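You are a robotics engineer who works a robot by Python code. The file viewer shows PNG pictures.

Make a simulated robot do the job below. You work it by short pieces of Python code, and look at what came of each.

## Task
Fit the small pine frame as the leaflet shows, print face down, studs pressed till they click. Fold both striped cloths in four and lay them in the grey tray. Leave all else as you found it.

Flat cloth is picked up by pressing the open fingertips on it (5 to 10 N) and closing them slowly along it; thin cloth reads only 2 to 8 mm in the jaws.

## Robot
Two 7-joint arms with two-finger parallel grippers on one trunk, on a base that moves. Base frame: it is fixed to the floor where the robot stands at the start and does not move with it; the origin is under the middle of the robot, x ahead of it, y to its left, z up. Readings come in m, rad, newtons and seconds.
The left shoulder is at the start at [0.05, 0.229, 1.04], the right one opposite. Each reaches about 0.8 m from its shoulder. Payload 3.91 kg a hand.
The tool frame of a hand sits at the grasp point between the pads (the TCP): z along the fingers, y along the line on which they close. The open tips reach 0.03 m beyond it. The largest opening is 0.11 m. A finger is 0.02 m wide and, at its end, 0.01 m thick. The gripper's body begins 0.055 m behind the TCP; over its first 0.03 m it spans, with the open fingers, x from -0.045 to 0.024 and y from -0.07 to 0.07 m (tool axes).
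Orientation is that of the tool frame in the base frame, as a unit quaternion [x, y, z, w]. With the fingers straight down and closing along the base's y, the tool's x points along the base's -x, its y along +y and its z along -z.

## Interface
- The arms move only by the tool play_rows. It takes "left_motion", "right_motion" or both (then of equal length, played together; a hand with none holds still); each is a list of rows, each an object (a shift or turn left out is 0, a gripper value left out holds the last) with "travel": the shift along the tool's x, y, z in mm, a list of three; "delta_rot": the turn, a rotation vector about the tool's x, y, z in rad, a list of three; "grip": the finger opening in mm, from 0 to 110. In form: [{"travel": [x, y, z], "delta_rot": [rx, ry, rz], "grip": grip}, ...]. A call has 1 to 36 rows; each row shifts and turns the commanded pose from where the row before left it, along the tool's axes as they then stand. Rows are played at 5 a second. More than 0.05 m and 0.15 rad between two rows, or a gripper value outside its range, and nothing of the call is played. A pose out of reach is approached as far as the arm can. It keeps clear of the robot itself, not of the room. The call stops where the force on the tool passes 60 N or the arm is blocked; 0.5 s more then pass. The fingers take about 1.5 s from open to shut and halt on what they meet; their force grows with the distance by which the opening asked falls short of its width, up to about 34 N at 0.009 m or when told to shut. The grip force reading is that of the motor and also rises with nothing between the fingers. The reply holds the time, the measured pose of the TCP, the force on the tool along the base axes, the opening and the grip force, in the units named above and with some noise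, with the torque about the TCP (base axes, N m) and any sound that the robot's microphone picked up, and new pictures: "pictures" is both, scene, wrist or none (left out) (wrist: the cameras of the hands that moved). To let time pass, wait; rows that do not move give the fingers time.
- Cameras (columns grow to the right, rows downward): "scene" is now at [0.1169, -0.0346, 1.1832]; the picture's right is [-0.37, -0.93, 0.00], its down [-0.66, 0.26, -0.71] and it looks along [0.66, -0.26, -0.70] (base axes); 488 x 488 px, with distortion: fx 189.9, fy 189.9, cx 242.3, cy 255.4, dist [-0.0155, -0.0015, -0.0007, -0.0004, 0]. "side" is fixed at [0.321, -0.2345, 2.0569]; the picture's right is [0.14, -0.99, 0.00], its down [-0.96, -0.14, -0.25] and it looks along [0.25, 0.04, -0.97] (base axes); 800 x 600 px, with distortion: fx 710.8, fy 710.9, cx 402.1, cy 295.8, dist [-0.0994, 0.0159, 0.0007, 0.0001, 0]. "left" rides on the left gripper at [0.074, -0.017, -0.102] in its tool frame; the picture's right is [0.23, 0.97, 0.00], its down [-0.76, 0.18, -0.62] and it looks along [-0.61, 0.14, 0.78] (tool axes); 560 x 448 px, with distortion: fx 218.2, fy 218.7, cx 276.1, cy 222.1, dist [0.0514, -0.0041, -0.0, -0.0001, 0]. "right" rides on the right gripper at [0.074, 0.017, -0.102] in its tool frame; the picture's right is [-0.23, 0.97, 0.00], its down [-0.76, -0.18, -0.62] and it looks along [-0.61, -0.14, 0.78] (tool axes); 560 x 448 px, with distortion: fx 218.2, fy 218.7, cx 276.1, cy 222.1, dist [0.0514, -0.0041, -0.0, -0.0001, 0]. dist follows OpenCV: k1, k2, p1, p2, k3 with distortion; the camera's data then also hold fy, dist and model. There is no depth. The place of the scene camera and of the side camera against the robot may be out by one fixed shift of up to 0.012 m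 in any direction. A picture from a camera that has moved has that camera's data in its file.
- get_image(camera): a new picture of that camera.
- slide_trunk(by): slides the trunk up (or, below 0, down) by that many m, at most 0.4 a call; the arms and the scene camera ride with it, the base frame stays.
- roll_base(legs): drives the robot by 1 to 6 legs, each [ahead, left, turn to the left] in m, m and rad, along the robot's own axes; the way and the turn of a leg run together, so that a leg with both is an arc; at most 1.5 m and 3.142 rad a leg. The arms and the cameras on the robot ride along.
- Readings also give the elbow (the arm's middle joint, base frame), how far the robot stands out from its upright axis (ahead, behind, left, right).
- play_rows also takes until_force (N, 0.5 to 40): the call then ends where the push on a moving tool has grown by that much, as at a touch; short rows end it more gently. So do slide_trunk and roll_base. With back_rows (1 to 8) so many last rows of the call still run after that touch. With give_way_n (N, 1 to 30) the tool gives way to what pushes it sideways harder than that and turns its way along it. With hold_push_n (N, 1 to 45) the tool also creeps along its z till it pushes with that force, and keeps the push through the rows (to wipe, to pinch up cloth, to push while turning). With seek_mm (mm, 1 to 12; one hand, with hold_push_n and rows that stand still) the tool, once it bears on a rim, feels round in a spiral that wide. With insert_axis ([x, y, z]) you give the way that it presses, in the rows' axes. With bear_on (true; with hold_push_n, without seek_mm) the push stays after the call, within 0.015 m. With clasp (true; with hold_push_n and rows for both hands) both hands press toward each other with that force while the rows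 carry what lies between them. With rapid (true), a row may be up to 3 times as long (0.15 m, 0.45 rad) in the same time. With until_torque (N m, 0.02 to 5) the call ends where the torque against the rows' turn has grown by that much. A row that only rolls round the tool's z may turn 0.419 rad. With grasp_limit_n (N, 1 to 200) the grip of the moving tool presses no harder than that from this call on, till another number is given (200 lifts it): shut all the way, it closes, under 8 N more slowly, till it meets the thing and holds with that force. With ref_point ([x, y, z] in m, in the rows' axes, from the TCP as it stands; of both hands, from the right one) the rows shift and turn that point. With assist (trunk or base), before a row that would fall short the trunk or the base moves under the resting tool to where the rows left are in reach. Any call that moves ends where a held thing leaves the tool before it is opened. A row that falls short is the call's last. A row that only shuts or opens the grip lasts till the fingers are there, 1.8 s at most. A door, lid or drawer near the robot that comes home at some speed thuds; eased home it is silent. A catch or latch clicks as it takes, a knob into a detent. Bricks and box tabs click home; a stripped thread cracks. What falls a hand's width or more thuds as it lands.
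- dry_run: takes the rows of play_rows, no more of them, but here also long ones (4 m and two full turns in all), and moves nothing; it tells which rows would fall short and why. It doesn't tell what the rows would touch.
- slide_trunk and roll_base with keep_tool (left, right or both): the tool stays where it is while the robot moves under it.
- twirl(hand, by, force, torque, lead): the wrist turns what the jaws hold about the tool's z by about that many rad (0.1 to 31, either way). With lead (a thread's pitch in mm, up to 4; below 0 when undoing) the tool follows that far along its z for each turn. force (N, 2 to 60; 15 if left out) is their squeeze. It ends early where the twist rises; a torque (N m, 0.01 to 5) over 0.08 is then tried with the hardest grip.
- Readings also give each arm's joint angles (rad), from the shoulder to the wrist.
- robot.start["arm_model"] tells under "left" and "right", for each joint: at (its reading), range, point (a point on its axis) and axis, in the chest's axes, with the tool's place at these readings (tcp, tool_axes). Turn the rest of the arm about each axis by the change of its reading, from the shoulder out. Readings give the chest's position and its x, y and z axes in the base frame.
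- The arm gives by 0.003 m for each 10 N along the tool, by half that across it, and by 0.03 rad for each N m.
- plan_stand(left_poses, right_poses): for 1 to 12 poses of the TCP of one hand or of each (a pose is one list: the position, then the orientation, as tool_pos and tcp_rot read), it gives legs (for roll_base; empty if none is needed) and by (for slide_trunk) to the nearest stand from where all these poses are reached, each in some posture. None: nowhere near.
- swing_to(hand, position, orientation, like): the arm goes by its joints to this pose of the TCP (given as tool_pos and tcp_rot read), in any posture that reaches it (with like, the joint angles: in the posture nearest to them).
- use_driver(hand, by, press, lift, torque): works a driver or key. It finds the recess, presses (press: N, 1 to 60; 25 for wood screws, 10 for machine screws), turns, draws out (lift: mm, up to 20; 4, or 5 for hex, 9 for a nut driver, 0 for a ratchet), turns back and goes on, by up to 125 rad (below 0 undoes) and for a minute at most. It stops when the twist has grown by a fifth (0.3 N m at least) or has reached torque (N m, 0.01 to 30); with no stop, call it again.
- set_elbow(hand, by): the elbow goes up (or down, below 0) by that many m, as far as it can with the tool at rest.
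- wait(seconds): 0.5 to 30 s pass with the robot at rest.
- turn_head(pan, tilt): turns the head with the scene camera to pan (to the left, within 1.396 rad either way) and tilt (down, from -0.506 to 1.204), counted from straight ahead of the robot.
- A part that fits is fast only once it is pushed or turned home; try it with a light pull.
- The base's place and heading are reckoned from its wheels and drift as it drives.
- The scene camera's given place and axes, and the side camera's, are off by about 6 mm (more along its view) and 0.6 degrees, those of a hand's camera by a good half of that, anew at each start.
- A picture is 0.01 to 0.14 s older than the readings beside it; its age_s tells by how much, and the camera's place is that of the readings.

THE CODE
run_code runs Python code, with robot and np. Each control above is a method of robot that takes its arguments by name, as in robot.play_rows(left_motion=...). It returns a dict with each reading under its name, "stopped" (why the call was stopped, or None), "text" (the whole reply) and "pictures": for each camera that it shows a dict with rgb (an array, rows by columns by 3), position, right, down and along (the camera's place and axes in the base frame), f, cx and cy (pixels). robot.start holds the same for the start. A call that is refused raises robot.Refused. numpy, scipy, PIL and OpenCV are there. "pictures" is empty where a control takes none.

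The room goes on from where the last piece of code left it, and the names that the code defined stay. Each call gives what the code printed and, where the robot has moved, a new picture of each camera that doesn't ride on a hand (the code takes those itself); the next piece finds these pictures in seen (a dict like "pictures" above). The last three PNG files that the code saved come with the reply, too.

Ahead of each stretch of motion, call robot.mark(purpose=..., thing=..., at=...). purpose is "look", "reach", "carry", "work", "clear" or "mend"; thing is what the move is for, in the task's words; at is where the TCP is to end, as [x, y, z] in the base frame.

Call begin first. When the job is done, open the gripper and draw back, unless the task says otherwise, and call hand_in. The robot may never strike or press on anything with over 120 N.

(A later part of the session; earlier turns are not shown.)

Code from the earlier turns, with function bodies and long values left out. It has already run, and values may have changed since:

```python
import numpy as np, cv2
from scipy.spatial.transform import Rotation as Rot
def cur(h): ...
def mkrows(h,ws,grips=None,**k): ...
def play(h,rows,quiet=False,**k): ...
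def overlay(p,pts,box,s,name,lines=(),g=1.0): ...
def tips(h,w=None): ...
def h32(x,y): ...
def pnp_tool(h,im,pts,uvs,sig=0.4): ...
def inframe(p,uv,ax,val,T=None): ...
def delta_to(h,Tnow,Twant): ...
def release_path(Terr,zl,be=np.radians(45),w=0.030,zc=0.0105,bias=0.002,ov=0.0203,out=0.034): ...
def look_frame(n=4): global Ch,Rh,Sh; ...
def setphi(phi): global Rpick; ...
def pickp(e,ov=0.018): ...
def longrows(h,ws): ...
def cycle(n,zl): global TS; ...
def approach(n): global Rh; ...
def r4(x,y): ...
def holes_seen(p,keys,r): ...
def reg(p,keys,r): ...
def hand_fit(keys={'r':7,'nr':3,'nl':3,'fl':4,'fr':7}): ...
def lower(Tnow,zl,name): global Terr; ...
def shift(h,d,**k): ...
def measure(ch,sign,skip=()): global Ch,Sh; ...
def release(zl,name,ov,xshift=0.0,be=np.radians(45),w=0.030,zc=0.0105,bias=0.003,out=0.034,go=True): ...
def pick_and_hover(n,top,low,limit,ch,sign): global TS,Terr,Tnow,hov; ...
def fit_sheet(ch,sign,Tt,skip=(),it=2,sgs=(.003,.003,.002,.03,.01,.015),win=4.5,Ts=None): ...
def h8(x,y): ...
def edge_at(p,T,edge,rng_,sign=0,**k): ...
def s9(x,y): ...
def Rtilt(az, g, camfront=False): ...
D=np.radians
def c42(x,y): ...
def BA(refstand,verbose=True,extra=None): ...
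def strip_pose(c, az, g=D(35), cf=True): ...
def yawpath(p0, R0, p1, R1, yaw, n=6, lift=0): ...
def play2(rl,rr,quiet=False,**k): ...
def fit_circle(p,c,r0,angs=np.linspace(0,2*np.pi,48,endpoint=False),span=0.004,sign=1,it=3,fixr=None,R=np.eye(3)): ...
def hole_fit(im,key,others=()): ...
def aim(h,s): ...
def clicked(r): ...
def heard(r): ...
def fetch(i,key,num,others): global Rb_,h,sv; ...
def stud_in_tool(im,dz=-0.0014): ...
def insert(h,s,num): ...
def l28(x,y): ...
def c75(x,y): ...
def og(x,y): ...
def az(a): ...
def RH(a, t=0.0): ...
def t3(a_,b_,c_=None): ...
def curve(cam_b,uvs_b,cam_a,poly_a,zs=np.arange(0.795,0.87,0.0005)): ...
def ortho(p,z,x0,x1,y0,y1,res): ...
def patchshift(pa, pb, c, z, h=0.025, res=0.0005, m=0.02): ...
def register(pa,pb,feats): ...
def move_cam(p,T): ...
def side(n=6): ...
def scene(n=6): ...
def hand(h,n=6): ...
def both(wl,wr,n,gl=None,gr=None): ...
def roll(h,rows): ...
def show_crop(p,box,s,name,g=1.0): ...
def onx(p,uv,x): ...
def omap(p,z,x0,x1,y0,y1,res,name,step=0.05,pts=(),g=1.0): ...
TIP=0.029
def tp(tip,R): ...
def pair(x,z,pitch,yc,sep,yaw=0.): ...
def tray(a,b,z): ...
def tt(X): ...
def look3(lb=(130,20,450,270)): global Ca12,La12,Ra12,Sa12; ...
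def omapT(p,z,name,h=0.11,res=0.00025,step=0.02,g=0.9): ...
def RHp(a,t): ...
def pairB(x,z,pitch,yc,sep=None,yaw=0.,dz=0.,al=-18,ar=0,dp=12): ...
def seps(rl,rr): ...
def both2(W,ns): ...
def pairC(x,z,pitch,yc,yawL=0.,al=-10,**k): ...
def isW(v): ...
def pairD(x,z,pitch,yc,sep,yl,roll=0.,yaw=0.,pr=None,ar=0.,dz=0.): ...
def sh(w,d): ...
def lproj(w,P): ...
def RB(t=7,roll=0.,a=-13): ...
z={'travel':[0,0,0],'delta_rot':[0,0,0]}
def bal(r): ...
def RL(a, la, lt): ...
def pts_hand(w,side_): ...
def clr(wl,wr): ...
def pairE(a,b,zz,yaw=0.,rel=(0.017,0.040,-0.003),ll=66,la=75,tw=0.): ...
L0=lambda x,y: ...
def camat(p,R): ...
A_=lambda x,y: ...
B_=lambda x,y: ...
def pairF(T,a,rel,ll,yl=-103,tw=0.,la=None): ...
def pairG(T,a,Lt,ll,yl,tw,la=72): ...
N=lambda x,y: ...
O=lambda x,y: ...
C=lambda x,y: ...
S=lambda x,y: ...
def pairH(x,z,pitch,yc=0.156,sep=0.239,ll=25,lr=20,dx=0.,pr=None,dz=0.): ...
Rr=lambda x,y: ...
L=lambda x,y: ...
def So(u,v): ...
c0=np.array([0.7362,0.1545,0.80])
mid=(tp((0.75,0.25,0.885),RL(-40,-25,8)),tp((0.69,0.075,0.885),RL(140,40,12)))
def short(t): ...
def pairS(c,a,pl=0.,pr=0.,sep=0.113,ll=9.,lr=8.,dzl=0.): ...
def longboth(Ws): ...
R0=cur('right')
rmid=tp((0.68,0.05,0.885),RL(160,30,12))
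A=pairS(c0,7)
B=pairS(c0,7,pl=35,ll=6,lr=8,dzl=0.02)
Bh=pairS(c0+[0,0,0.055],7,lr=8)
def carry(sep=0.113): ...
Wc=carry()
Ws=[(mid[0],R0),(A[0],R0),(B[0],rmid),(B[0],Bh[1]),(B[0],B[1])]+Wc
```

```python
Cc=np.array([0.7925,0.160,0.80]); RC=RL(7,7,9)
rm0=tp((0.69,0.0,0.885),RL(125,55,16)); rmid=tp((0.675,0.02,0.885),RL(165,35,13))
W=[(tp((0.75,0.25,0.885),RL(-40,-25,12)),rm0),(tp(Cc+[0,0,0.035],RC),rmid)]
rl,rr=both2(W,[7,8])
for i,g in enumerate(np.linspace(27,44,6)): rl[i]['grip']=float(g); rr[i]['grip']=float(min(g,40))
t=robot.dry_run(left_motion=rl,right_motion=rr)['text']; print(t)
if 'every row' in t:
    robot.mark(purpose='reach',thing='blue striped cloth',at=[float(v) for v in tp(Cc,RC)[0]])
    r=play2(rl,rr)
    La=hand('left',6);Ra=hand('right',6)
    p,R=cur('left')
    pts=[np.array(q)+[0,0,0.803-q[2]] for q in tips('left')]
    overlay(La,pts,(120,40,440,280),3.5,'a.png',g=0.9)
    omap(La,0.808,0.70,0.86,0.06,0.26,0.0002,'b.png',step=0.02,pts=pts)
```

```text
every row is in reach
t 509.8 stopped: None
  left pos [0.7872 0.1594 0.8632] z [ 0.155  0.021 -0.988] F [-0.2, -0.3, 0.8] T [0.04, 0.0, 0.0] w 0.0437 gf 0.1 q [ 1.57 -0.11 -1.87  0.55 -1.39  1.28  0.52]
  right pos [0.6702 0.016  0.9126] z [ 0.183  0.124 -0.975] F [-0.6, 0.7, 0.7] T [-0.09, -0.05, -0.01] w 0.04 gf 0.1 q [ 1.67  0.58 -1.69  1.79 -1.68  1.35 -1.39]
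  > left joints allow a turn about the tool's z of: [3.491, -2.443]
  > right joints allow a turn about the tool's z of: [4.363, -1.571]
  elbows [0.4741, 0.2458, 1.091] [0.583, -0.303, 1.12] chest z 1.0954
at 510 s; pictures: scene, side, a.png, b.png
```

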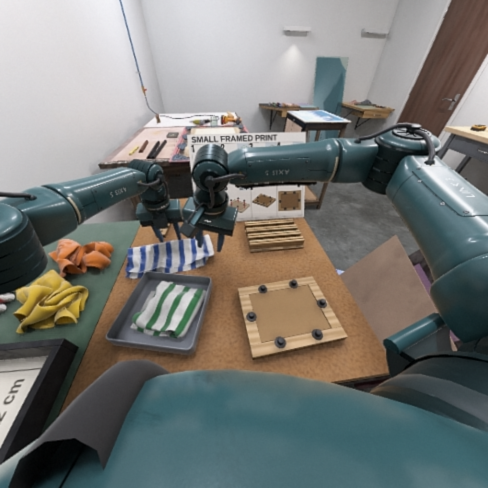

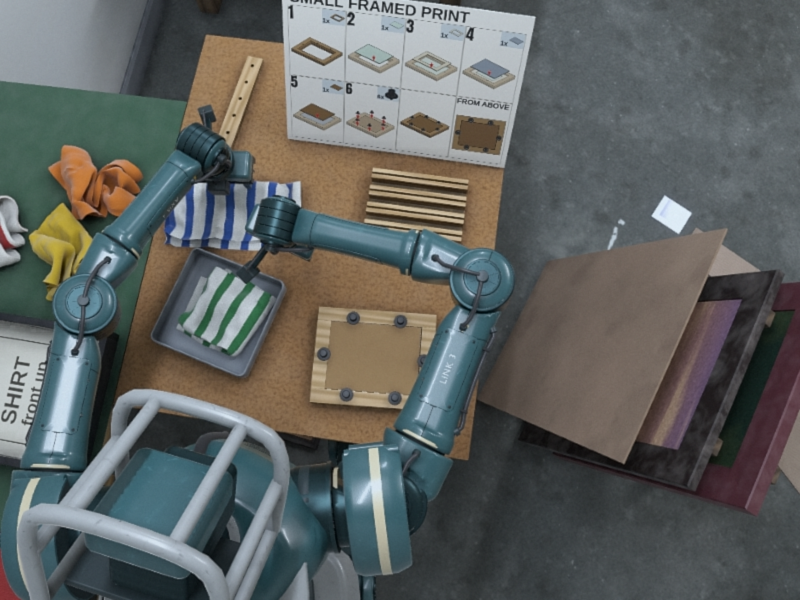

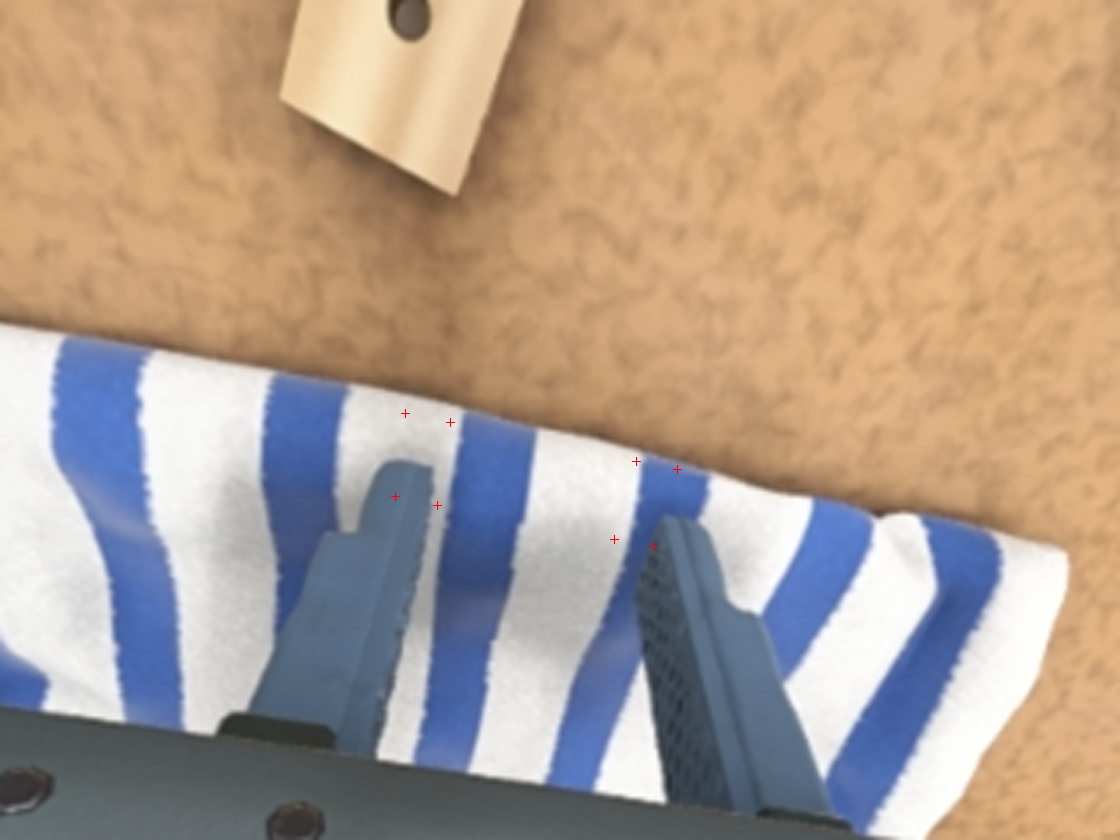

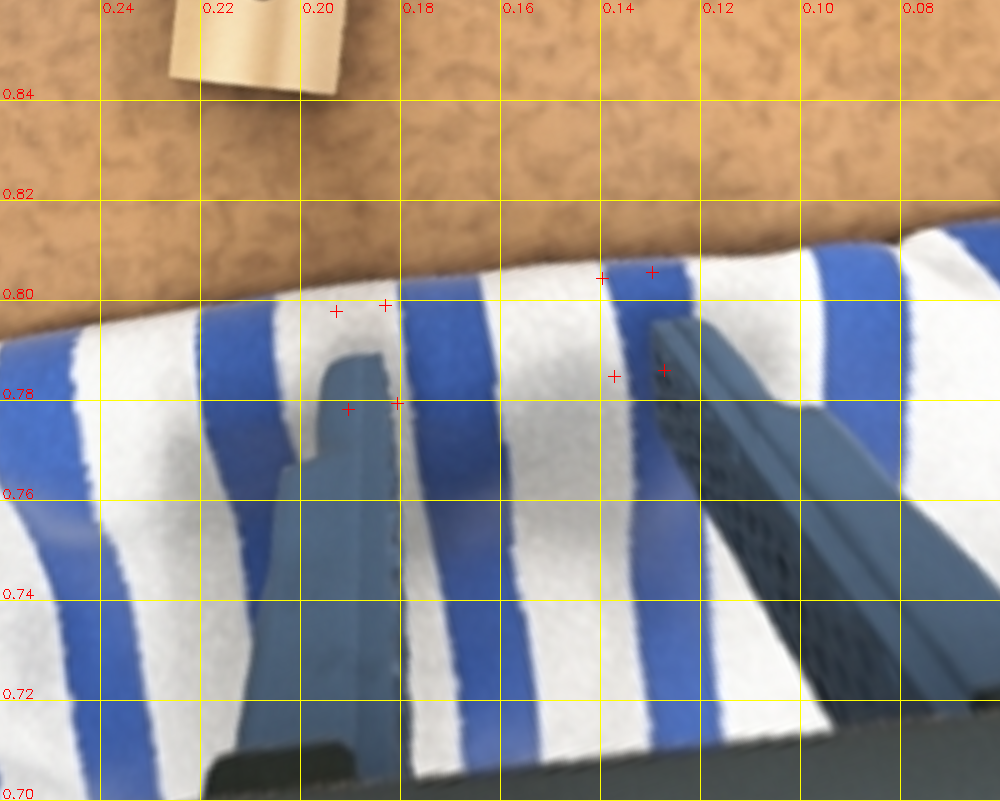

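```python
Cc=np.array([0.7965,0.163,0.80]); RC=RL(7,7,10)
r=play('left',mkrows('left',[tp(Cc+[0,0,0.018],RC)],n=3)+[dict(z),dict(z)],quiet=True)
Fl=np.array(r['left_force']); Tl=np.array(r['left_ft_torque']); print(Fl,Tl,r['left_tool_pos'])
rows=mkrows('left',[tp(Cc+[0,0,-0.004],RC)],n=8)
r=play('left',rows,until_force=4)
F=np.array(r['left_force'])-Fl; T=np.array(r['left_ft_torque'])-Tl; print(F,T,'y of load mm',1000*(T[0]-0.029*F[1])/F[2], 'tip z',min(q[2] for q in tips('left')))
La=hand('left',4); show_crop(La,(120,60,440,300),3.5,'a.png',0.9)
```

```text
[ 0.1 -0.8  1.1] [0.09 0.03 0.03] [0.7922, 0.1613, 0.8464]
t 512.3 stopped: stopped in row 5 (left hand): the force on the tool changed by as much as was asked; the commanded pose now lies on the row's line, as far along as the tool got
  left pos [0.7925 0.1626 0.8402] z [ 0.171  0.02  -0.985] F [0.4, -0.3, 1.4] T [0.02, 0.08, 0.01] w 0.0437 gf 0.0 q [ 1.52 -0.14 -1.88  0.47 -1.4   1.24  0.48]
  > left joints allow a turn about the tool's z of: [3.491, -2.443]
  > stopped in row 5 (left hand): the force on the tool changed by as much as was asked; the commanded pose now lies on the row's line, as far along as the tool got
[0.3 0.5 0.3] [-0.07  0.05 -0.02] y of load mm -281.6666666666668 tip z 0.8089162664392522
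at 512 s; pictures: scene, side, a.png
```

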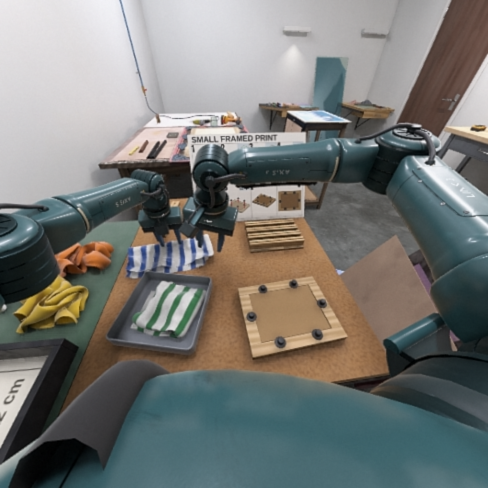

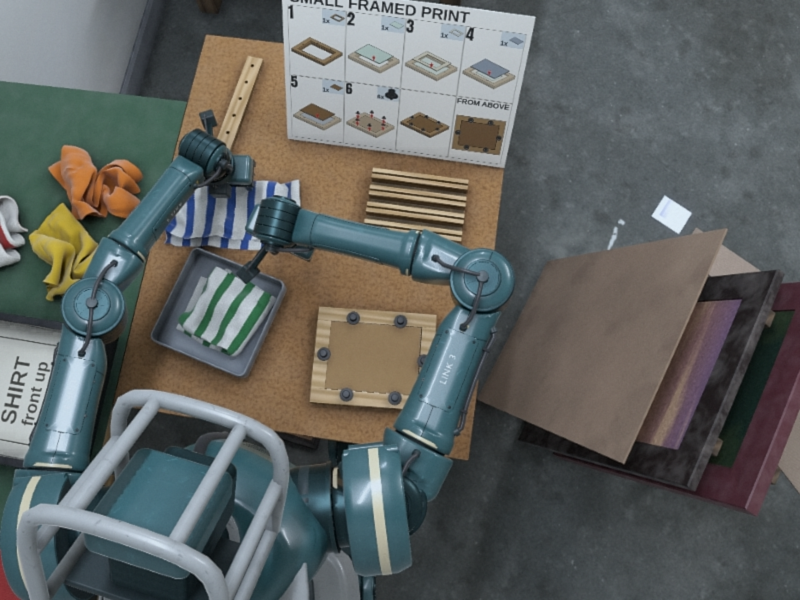

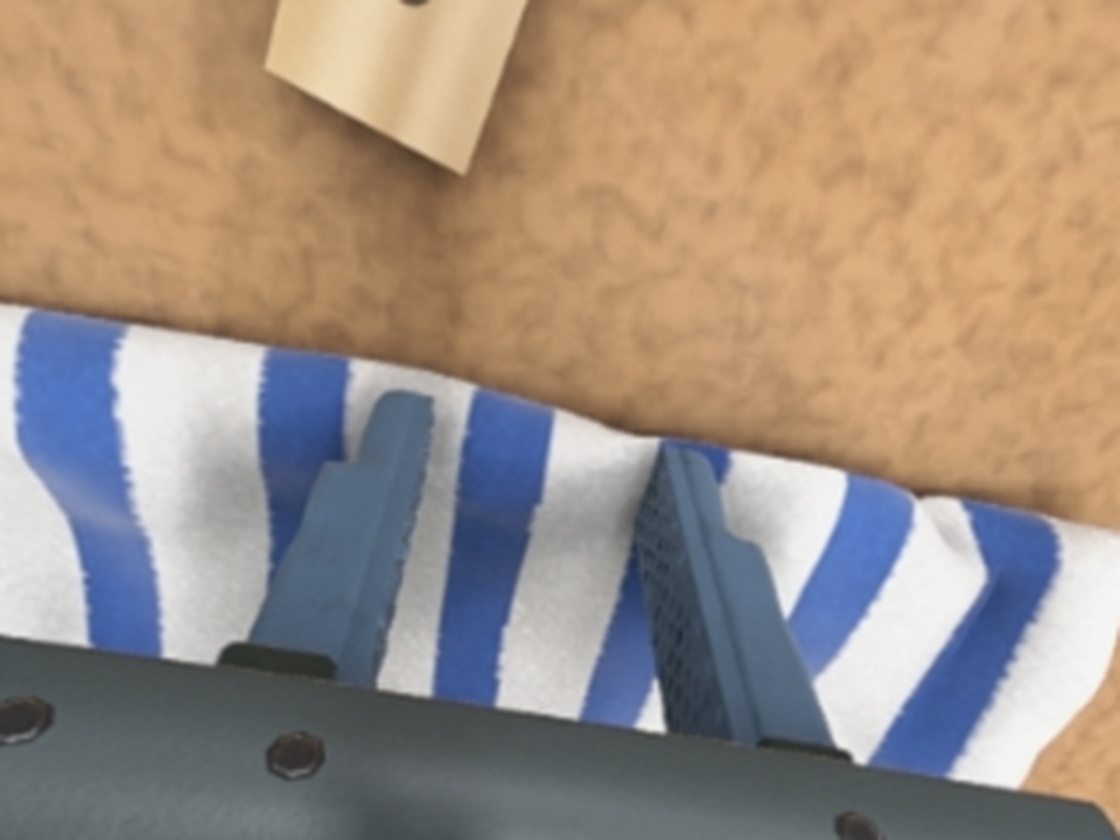

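```python
robot.mark(purpose='work',thing='blue striped cloth',at=[float(v) for v in tp(Cc,RC)[0]])
r=play('left',[dict(z) for _ in range(6)],hold_push_n=7,bear_on=True)
F=np.array(r['left_force'])-Fl; T=np.array(r['left_ft_torque'])-Tl; print(F,T,'y of load mm',1000*(T[0]-0.029*F[1])/F[2], 'tip z',min(q[2] for q in tips('left')))
La=hand('left',4); show_crop(La,(120,60,440,300),3.5,'a.png',0.9)
```

```text
t 513.8 stopped: None
  left pos [0.7939 0.1619 0.8349] z [ 0.172  0.02  -0.985] F [0.9, -0.2, 4.7] T [-0.04, 0.08, 0.03] w 0.0437 gf 0.0 q [ 1.51 -0.16 -1.88  0.44 -1.4   1.23  0.46]
  > left joints allow a turn about the tool's z of: [3.491, -2.443]
[0.8 0.6 3.6] [-0.13  0.05  0.  ] y of load mm -40.94444444444444 tip z 0.8036031564304514
at 514 s; pictures: scene, side, a.png
```

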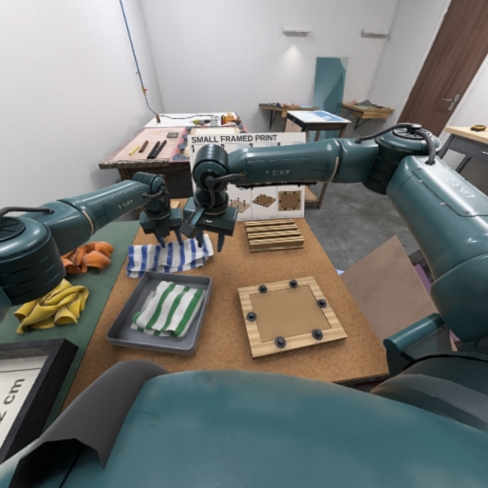

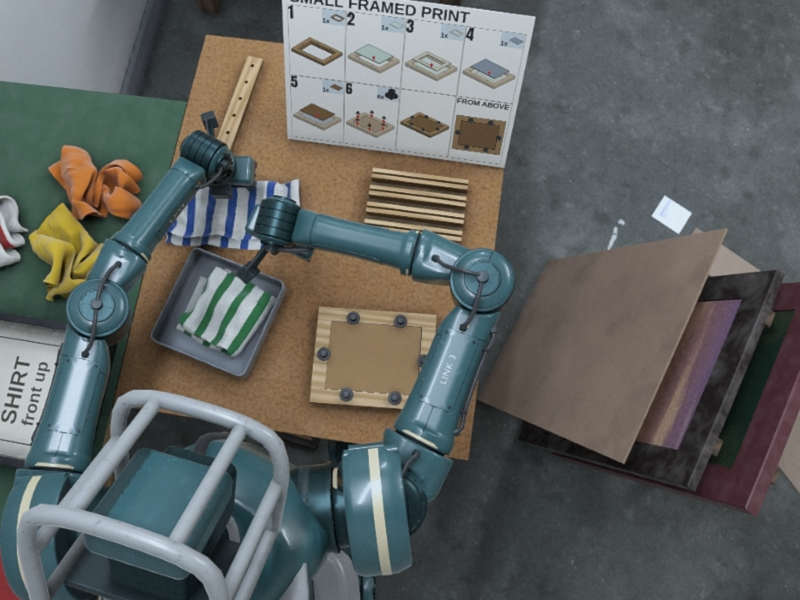

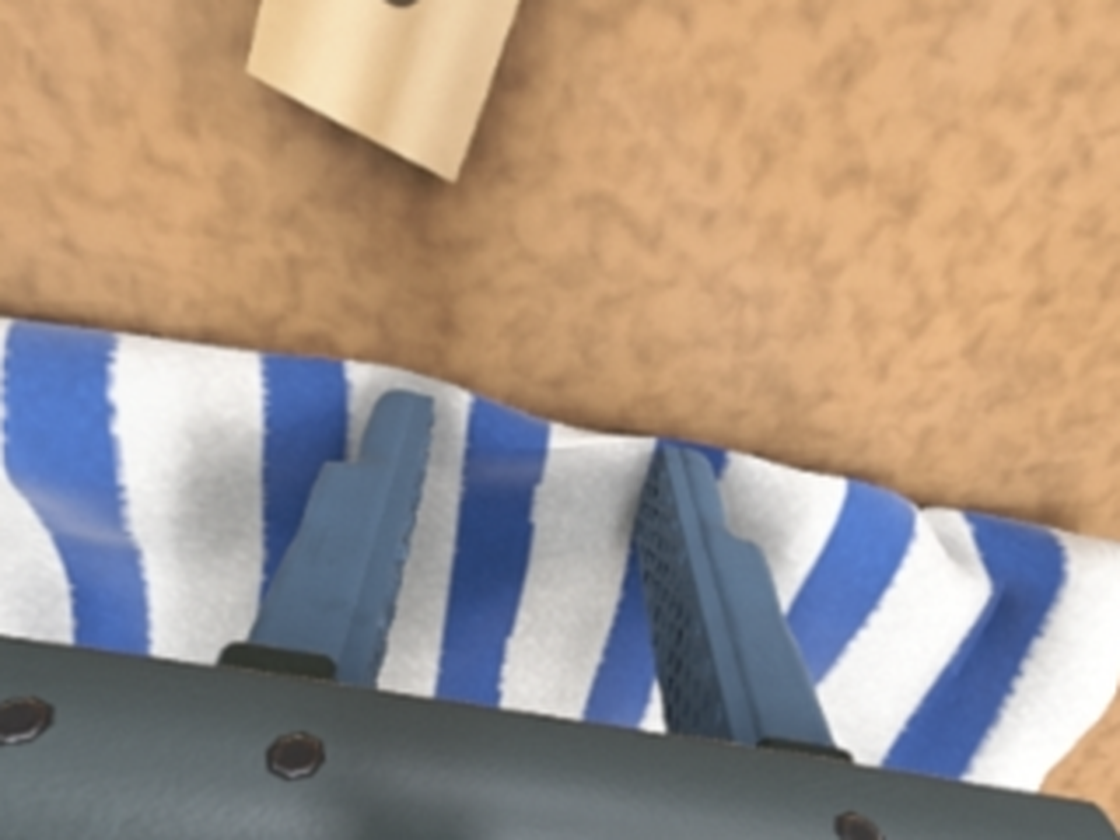

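```python
p,R=cur('left')
rv=R.T@np.array([np.cos(D(7)),np.sin(D(7)),0])*(-D(0.7))
rows=[{'travel':[0,0,0],'delta_rot':[float(a) for a in rv/2]} for _ in range(2)]+[dict(z) for _ in range(4)]
r=play('left',rows,hold_push_n=8,bear_on=True)
F=np.array(r['left_force'])-Fl; T=np.array(r['left_ft_torque'])-Tl; print(F,T,'y of load mm',1000*(T[0]-0.029*F[1])/F[2], 'tip z',min(q[2] for q in tips('left')))
```

```text
t 515.2 stopped: None
  left pos [0.7939 0.162  0.8345] z [ 0.175  0.013 -0.985] F [-0.2, -0.6, 7.4] T [0.17, 0.13, 0.05] w 0.0437 gf 0.0 q [ 1.51 -0.15 -1.87  0.44 -1.4   1.23  0.46]
  > left joints allow a turn about the tool's z of: [3.491, -2.443]
[-0.3  0.2  6.3] [0.08 0.1  0.02] y of load mm 11.777777777777779 tip z 0.8029400762071722
at 515 s; pictures: scene, side
```

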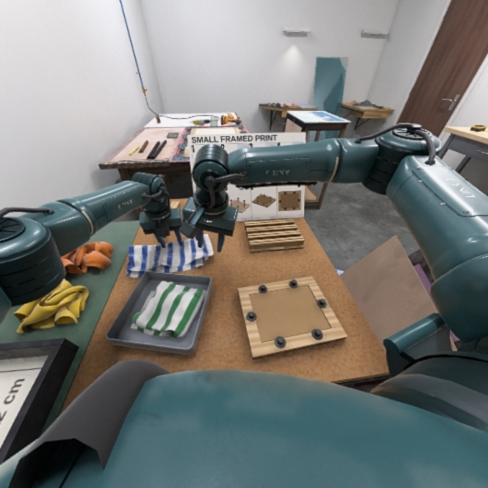

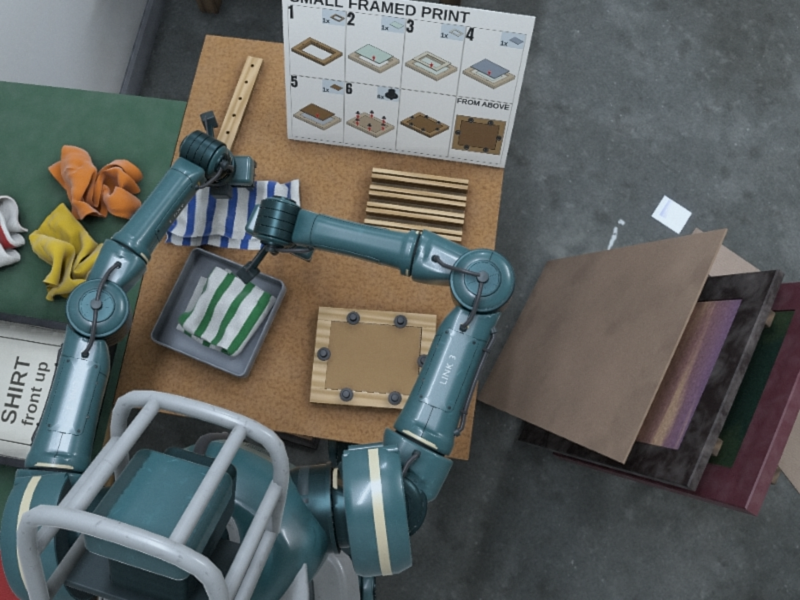

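```python
rows=[dict(z,grip=float(g)) for g in (39,34,29,24,19,14,0)]+[dict(z)]
r=play('left',rows,hold_push_n=7)
La=hand('left',4); Ca=scene(); Ra=hand('right',4)
show_crop(La,(120,60,440,300),3.5,'a.png',0.9)
show_crop(Ca,(110,215,230,290),9,'c.png',0.8)
```

```text
t 523.0 stopped: None
  left pos [0.7942 0.1626 0.8344] z [ 0.173  0.008 -0.985] F [-0.4, 0.0, 7.3] T [0.08, 0.12, 0.03] w 0.0049 gf 3.7 q [ 1.5  -0.15 -1.87  0.43 -1.4   1.23  0.45]
  > left joints allow a turn about the tool's z of: [3.491, -2.443]
at 523 s; pictures: scene, side, a.png, c.png
```

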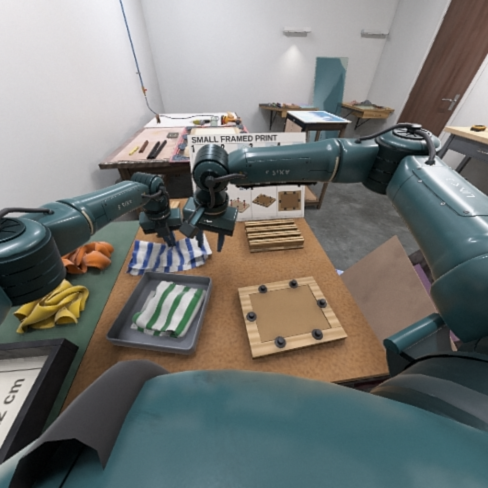

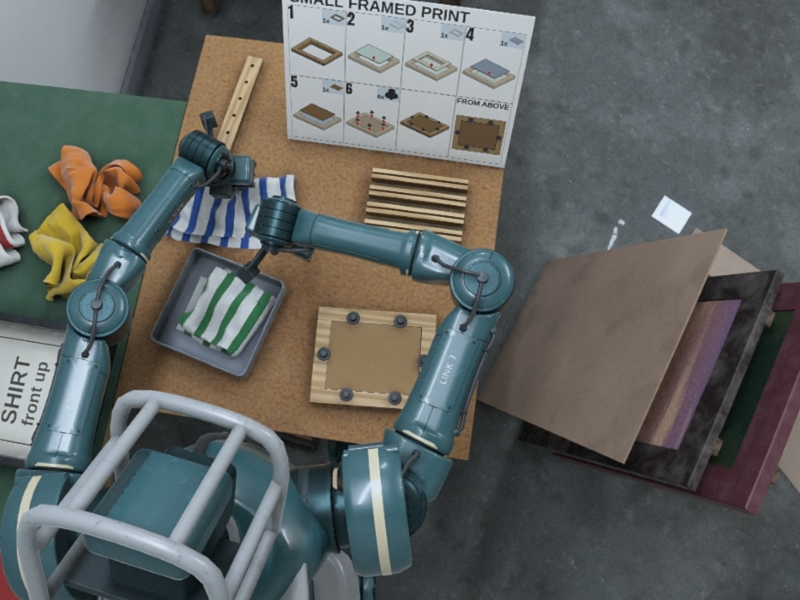

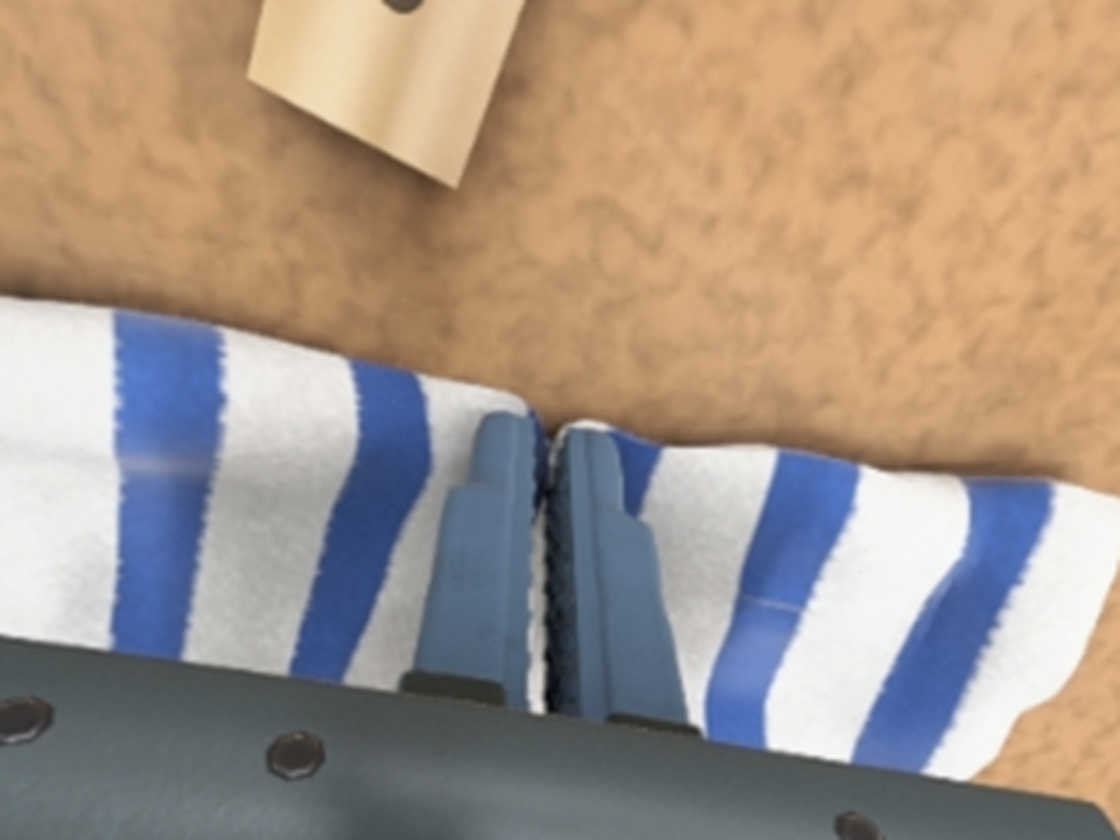

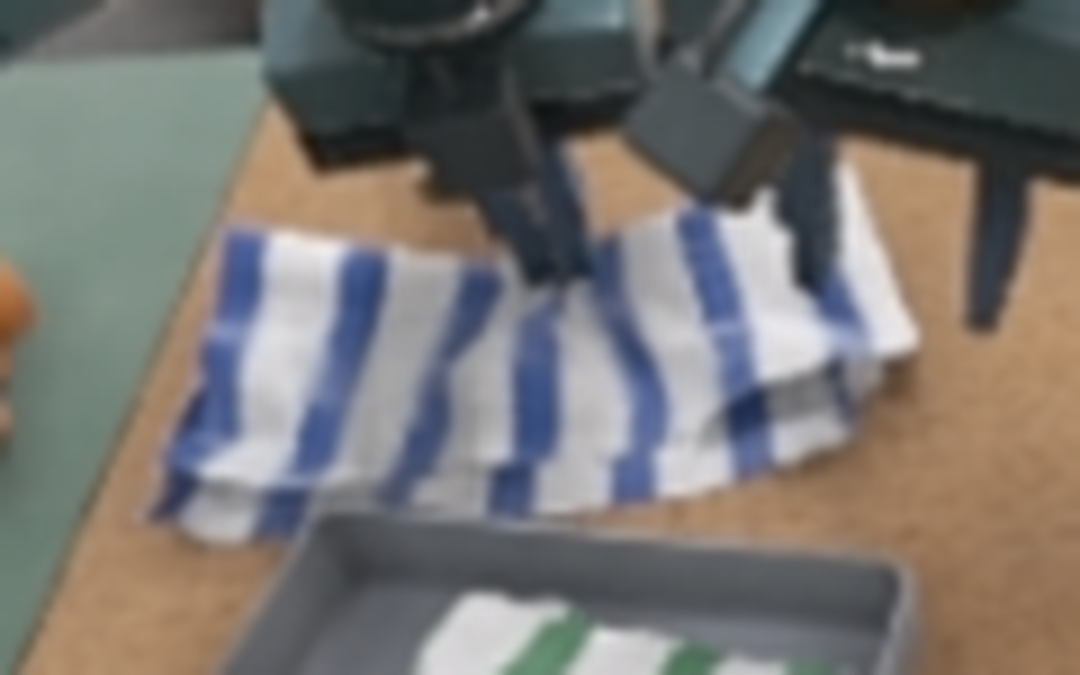

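```python
p,R=cur('left'); tipL=p+TIP*R[:,2]; print(tipL)
r=play('left',[dict(z,travel=[0,0,-1.5]),dict(z,travel=[0,0,-1.5]),dict(z,travel=[0,0,-1.0]),dict(z),dict(z),dict(z)])
if r['left_finger_force']>8:
    u=az(7); Q=lambda a:Rot.from_rotvec(-D(a)*u).as_matrix()
    Lh=tp(tipL+[-0.002,0,0.012],Q(35)@RL(7,7,8))
    Nn=np.array([0.680,0.148,0.80]); RN=RL(187,7,8)
    W=[(tp(tipL+[-0.001,0,0.009],Q(24)@RL(7,7,9)),tp((0.674,0.05,0.88),RL(175,22,12))),(Lh,tp((0.677,0.11,0.868),RL(185,10,10))),(Lh,tp(Nn+[0.001,0,0.045],RN))]
    rl,rr=both2(W,[4,3,4])
    t=robot.dry_run(left_motion=rl,right_motion=rr)['text']; print(t,[clr(*w)[0] for w in W])
    if 'every row' in t:
        robot.mark(purpose='reach',thing='blue striped cloth',at=[float(v) for v in tp(Nn,RN)[0]])
        r=play2(rl,rr)
        Ra=hand('right',6); La=hand('left',4)
        pts=[np.array(q)+[0,0,0.801-q[2]] for q in tips('right')]
        overlay(Ra,pts,(100,40,460,300),3,'a.png',g=0.9)
        omap(Ra,0.802,0.62,0.78,0.05,0.25,0.0002,'b.png',step=0.02,pts=pts)
        show_crop(La,(60,0,500,320),2.5,'c.png',0.9)
```

```text
[0.7992 0.1628 0.8058]
t 524.3 stopped: None
  left pos [0.7926 0.162  0.836 ] z [ 0.173  0.006 -0.985] F [0.4, -0.2, 1.3] T [0.0, 0.09, 0.0] w 0.002 gf 34.1 q [ 1.52 -0.13 -1.87  0.47 -1.4   1.23  0.47]
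  > left joints allow a turn about the tool's z of: [3.491, -2.443]
every row is in reach [np.float64(0.047), np.float64(0.03), np.float64(0.021)]
t 526.9 stopped: None
  left pos [0.7916 0.1792 0.8412] z [ 0.208 -0.543 -0.814] F [0.5, -0.3, 0.8] T [0.12, 0.08, -0.05] w 0.002 gf 33.8 q [ 1.39  0.11 -1.53  0.53 -1.09  1.15  0.16]
  right pos [0.6764 0.1476 0.8732] z [ 0.135  0.02  -0.991] F [-0.5, 0.5, 0.5] T [-0.04, -0.05, 0.02] w 0.04 gf 0.0 q [ 1.59  0.08 -1.72  1.23 -1.64  1.4  -1.83]
  > left joints allow a turn about the tool's z of: [3.142, -2.967]
  > right joints allow a turn about the tool's z of: [4.887, -1.047]
  elbows [0.4562, 0.3109, 1.041] [0.5849, -0.1469, 1.0989] chest z 1.0954
at 527 s; pictures: scene, side, a.png, b.png, c.png
```

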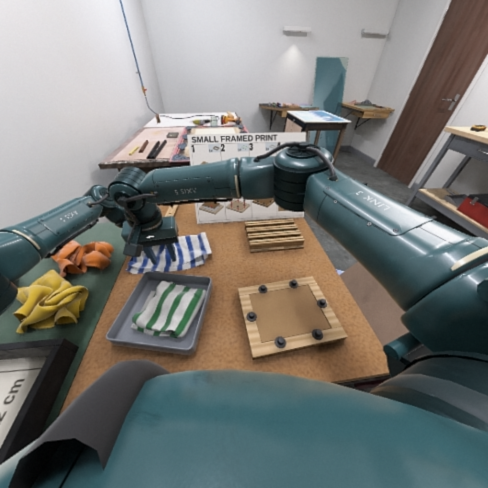

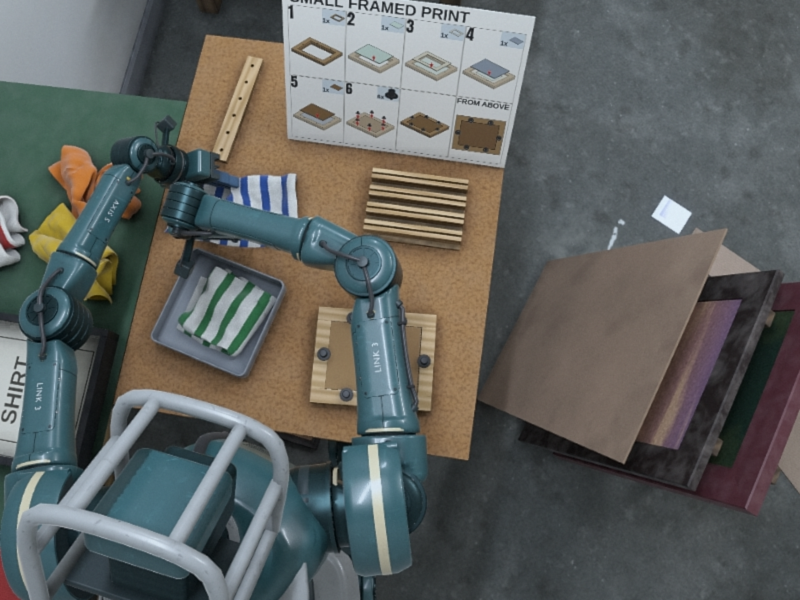

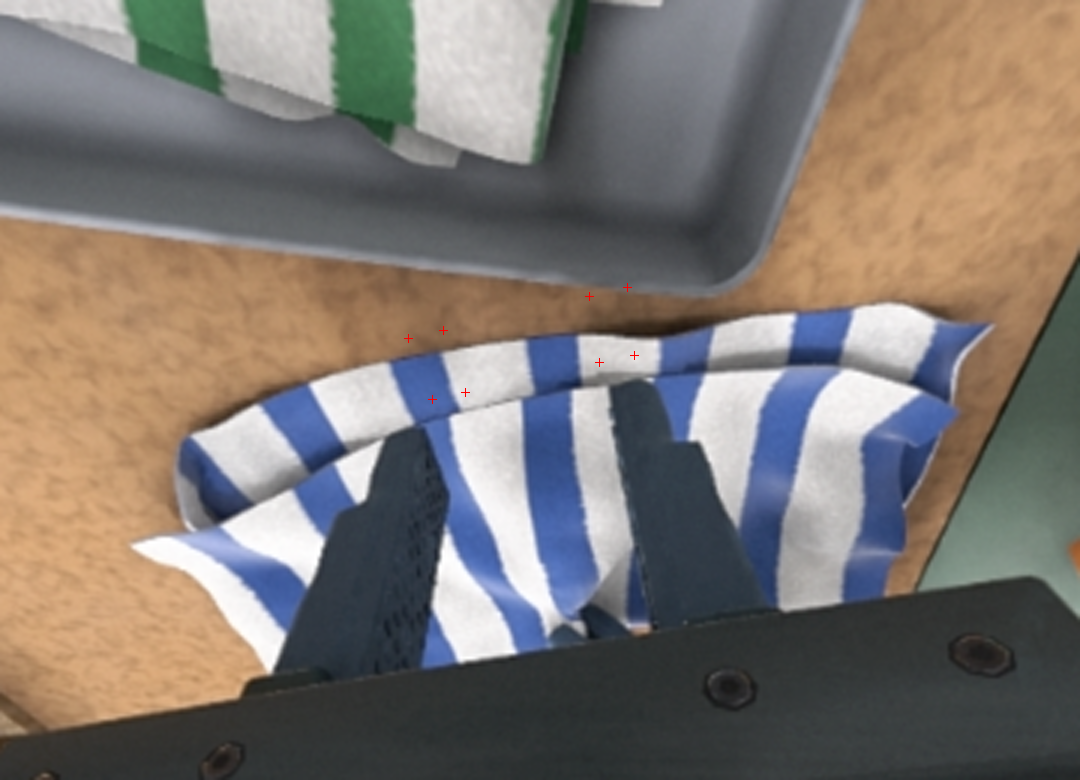

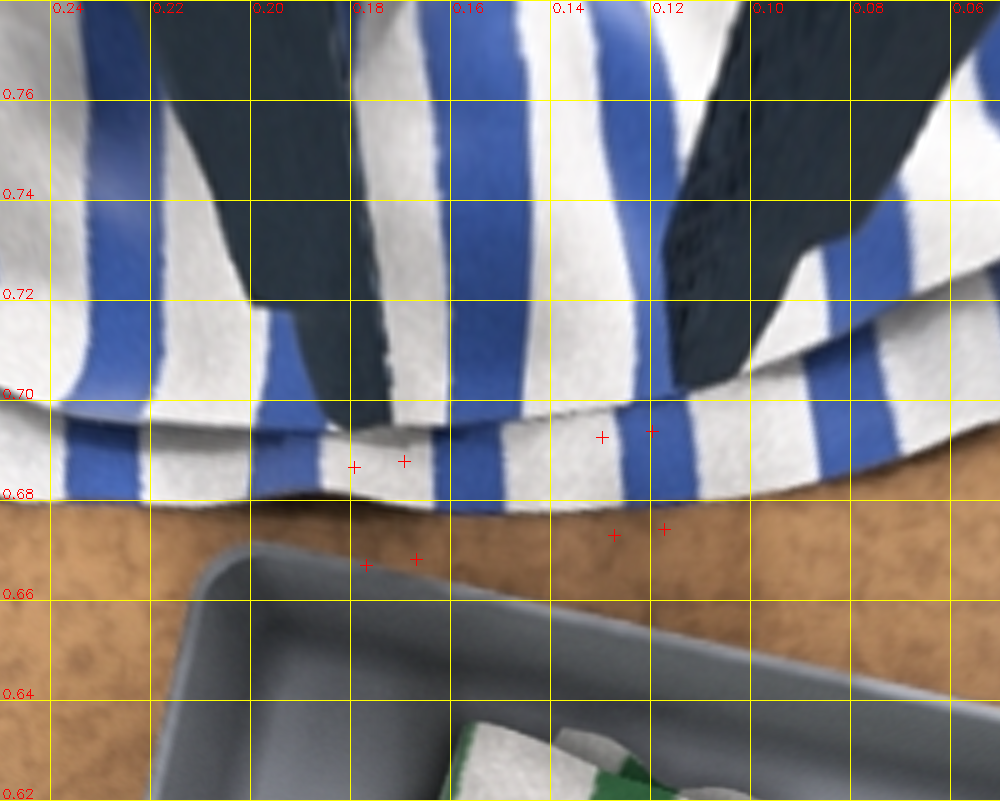

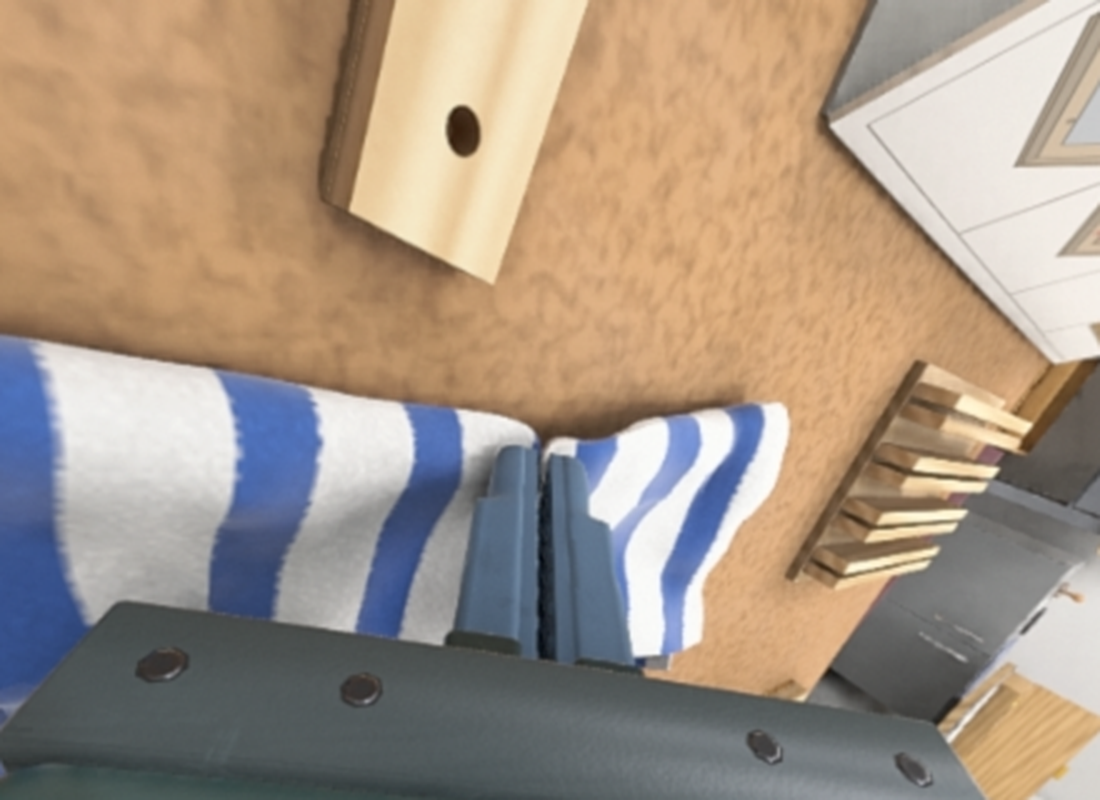

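```python
Nn=np.array([0.688,0.149,0.80]); RN=Rot.from_rotvec(-D(0.3)*az(4)).as_matrix()@RL(184,4,9)
rows=mkrows('right',[tp(Nn+[0,0,0.018],RN)],n=4)
t=robot.dry_run(right_motion=longrows('right',[tp(Nn+[0,0,0.018],RN),tp(Nn,RN)]))['text']; print(t,clr(cur('left'),tp(Nn,RN)))
if 'every row' in t:
    r=play('right',rows+[dict(z),dict(z)],quiet=True)
    Fb=np.array(r['right_force']); Tb=np.array(r['right_ft_torque']); print(Fb,Tb,r['right_tool_pos'],r['left_force'])
    r=play('right',mkrows('right',[tp(Nn+[0,0,-0.003],RN)],n=8),until_force=4)
    bal(r); print(min(q[2] for q in tips('right')))
    Ra=hand('right',4); show_crop(Ra,(160,100,400,280),4.5,'a.png',0.9)
```

```text
every row is in reach (np.float64(0.017), array([-0.045, -0.014, -0.085]), array([-0.045,  0.07 , -0.055]))
[-0.6  0.7  0.5] [-0.07 -0.05  0.01] [0.6842, 0.1486, 0.8467] [0.5, -0.2, 0.7]
t 530.4 stopped: stopped in row 8 (right hand): the force on the tool changed by as much as was asked; the commanded pose now lies on the row's line, as far along as the tool got
  right pos [0.6836 0.1494 0.8291] z [ 0.158  0.001 -0.988] F [-0.6, 0.6, 1.5] T [-0.09, -0.05, 0.01] w 0.04 gf 0.0 q [ 1.52  0.04 -1.77  1.16 -1.7   1.34 -1.78]
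  > right joints allow a turn about the tool's z of: [4.887, -1.222]
  > stopped in row 8 (right hand): the force on the tool changed by as much as was asked; the commanded pose now lies on the row's line, as far along as the tool got
dF [ 0.  -0.1  1. ] dT [-0.02  0.    0.  ] y of load mm -17.1
0.7976208376483489
at 530 s; pictures: scene, side, a.png
```

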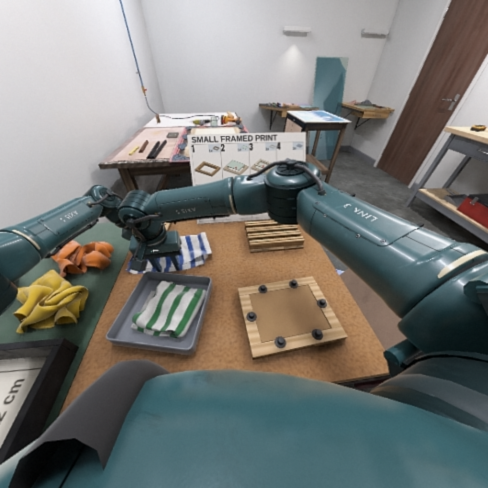

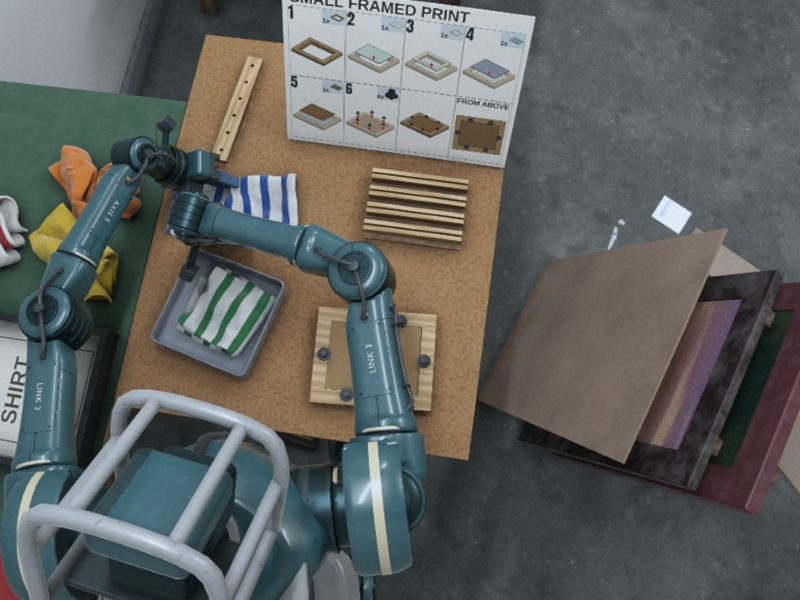

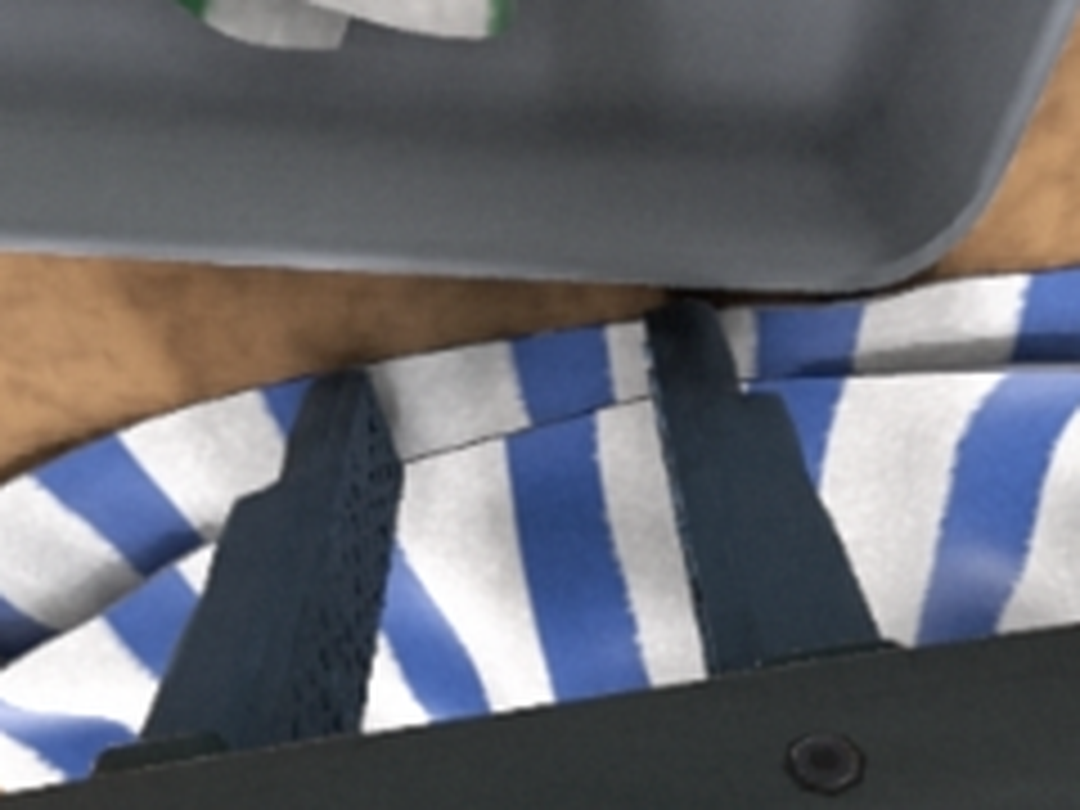

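```python
robot.mark(purpose='work',thing='blue striped cloth',at=[float(v) for v in tp(Nn,RN)[0]])
r=play('right',[dict(z) for _ in range(6)],hold_push_n=7,bear_on=True); bal(r); print(r['left_force'],r['left_grip_width'],r['left_finger_force'])
```

```text
t 531.7 stopped: None
  right pos [0.6838 0.1495 0.8288] z [ 0.156  0.001 -0.988] F [-2.1, 0.2, 6.1] T [-0.16, 0.03, -0.01] w 0.04 gf 0.0 q [ 1.52  0.04 -1.77  1.16 -1.7   1.34 -1.79]
  > right joints allow a turn about the tool's z of: [4.887, -1.222]
dF [-1.5 -0.5  5.6] dT [-0.09  0.08 -0.02] y of load mm -13.5
[0.5, -0.6, 0.7] 0.002 34.4
at 532 s; pictures: scene, side
```

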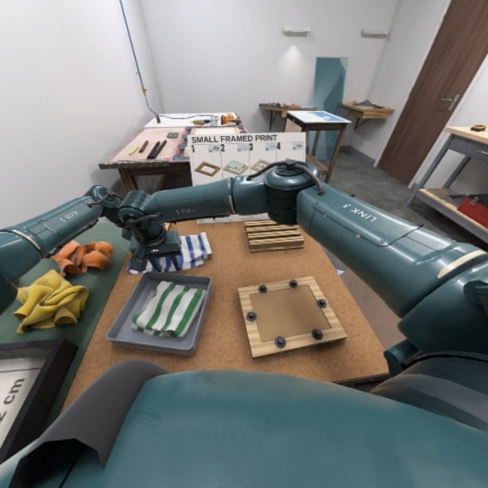

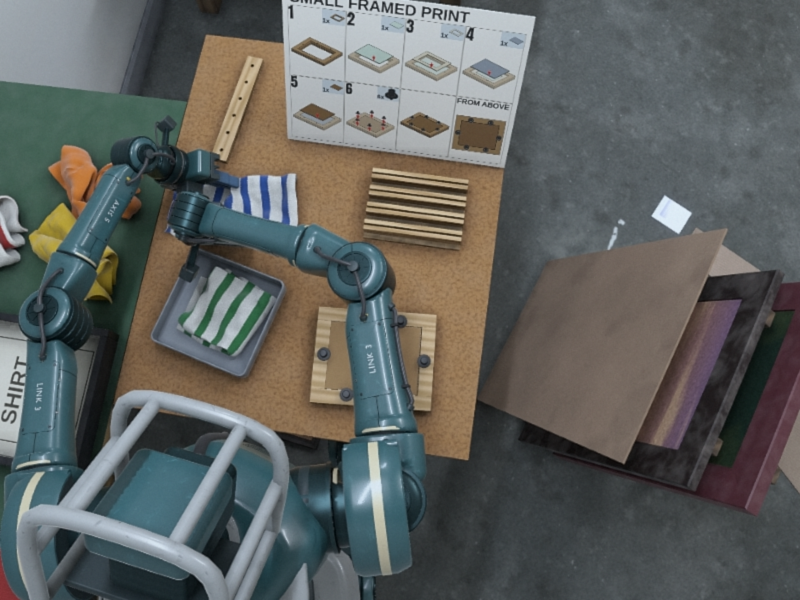

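```python
p,R=cur('right'); rv=R.T@az(4)*(-D(0.2))
rows=[{'travel':[0,0,0],'delta_rot':[float(a) for a in rv]},dict(z)]+[dict(z,grip=float(g)) for g in (35,30,25,20,14,0)]+[dict(z)]
r=play('right',rows,hold_push_n=7)
Ra=hand('right',4); show_crop(Ra,(120,80,440,300),3.5,'a.png',0.9)
```

```text
t 535.1 stopped: None
  right pos [0.6842 0.1492 0.8289] z [ 0.157  0.005 -0.988] F [-1.4, -0.1, 6.1] T [-0.06, -0.13, -0.01] w 0.0023 gf 34.6 q [ 1.52  0.04 -1.77  1.16 -1.7   1.34 -1.79]
  > right joints allow a turn about the tool's z of: [4.887, -1.222]
at 535 s; pictures: scene, side, a.png
```

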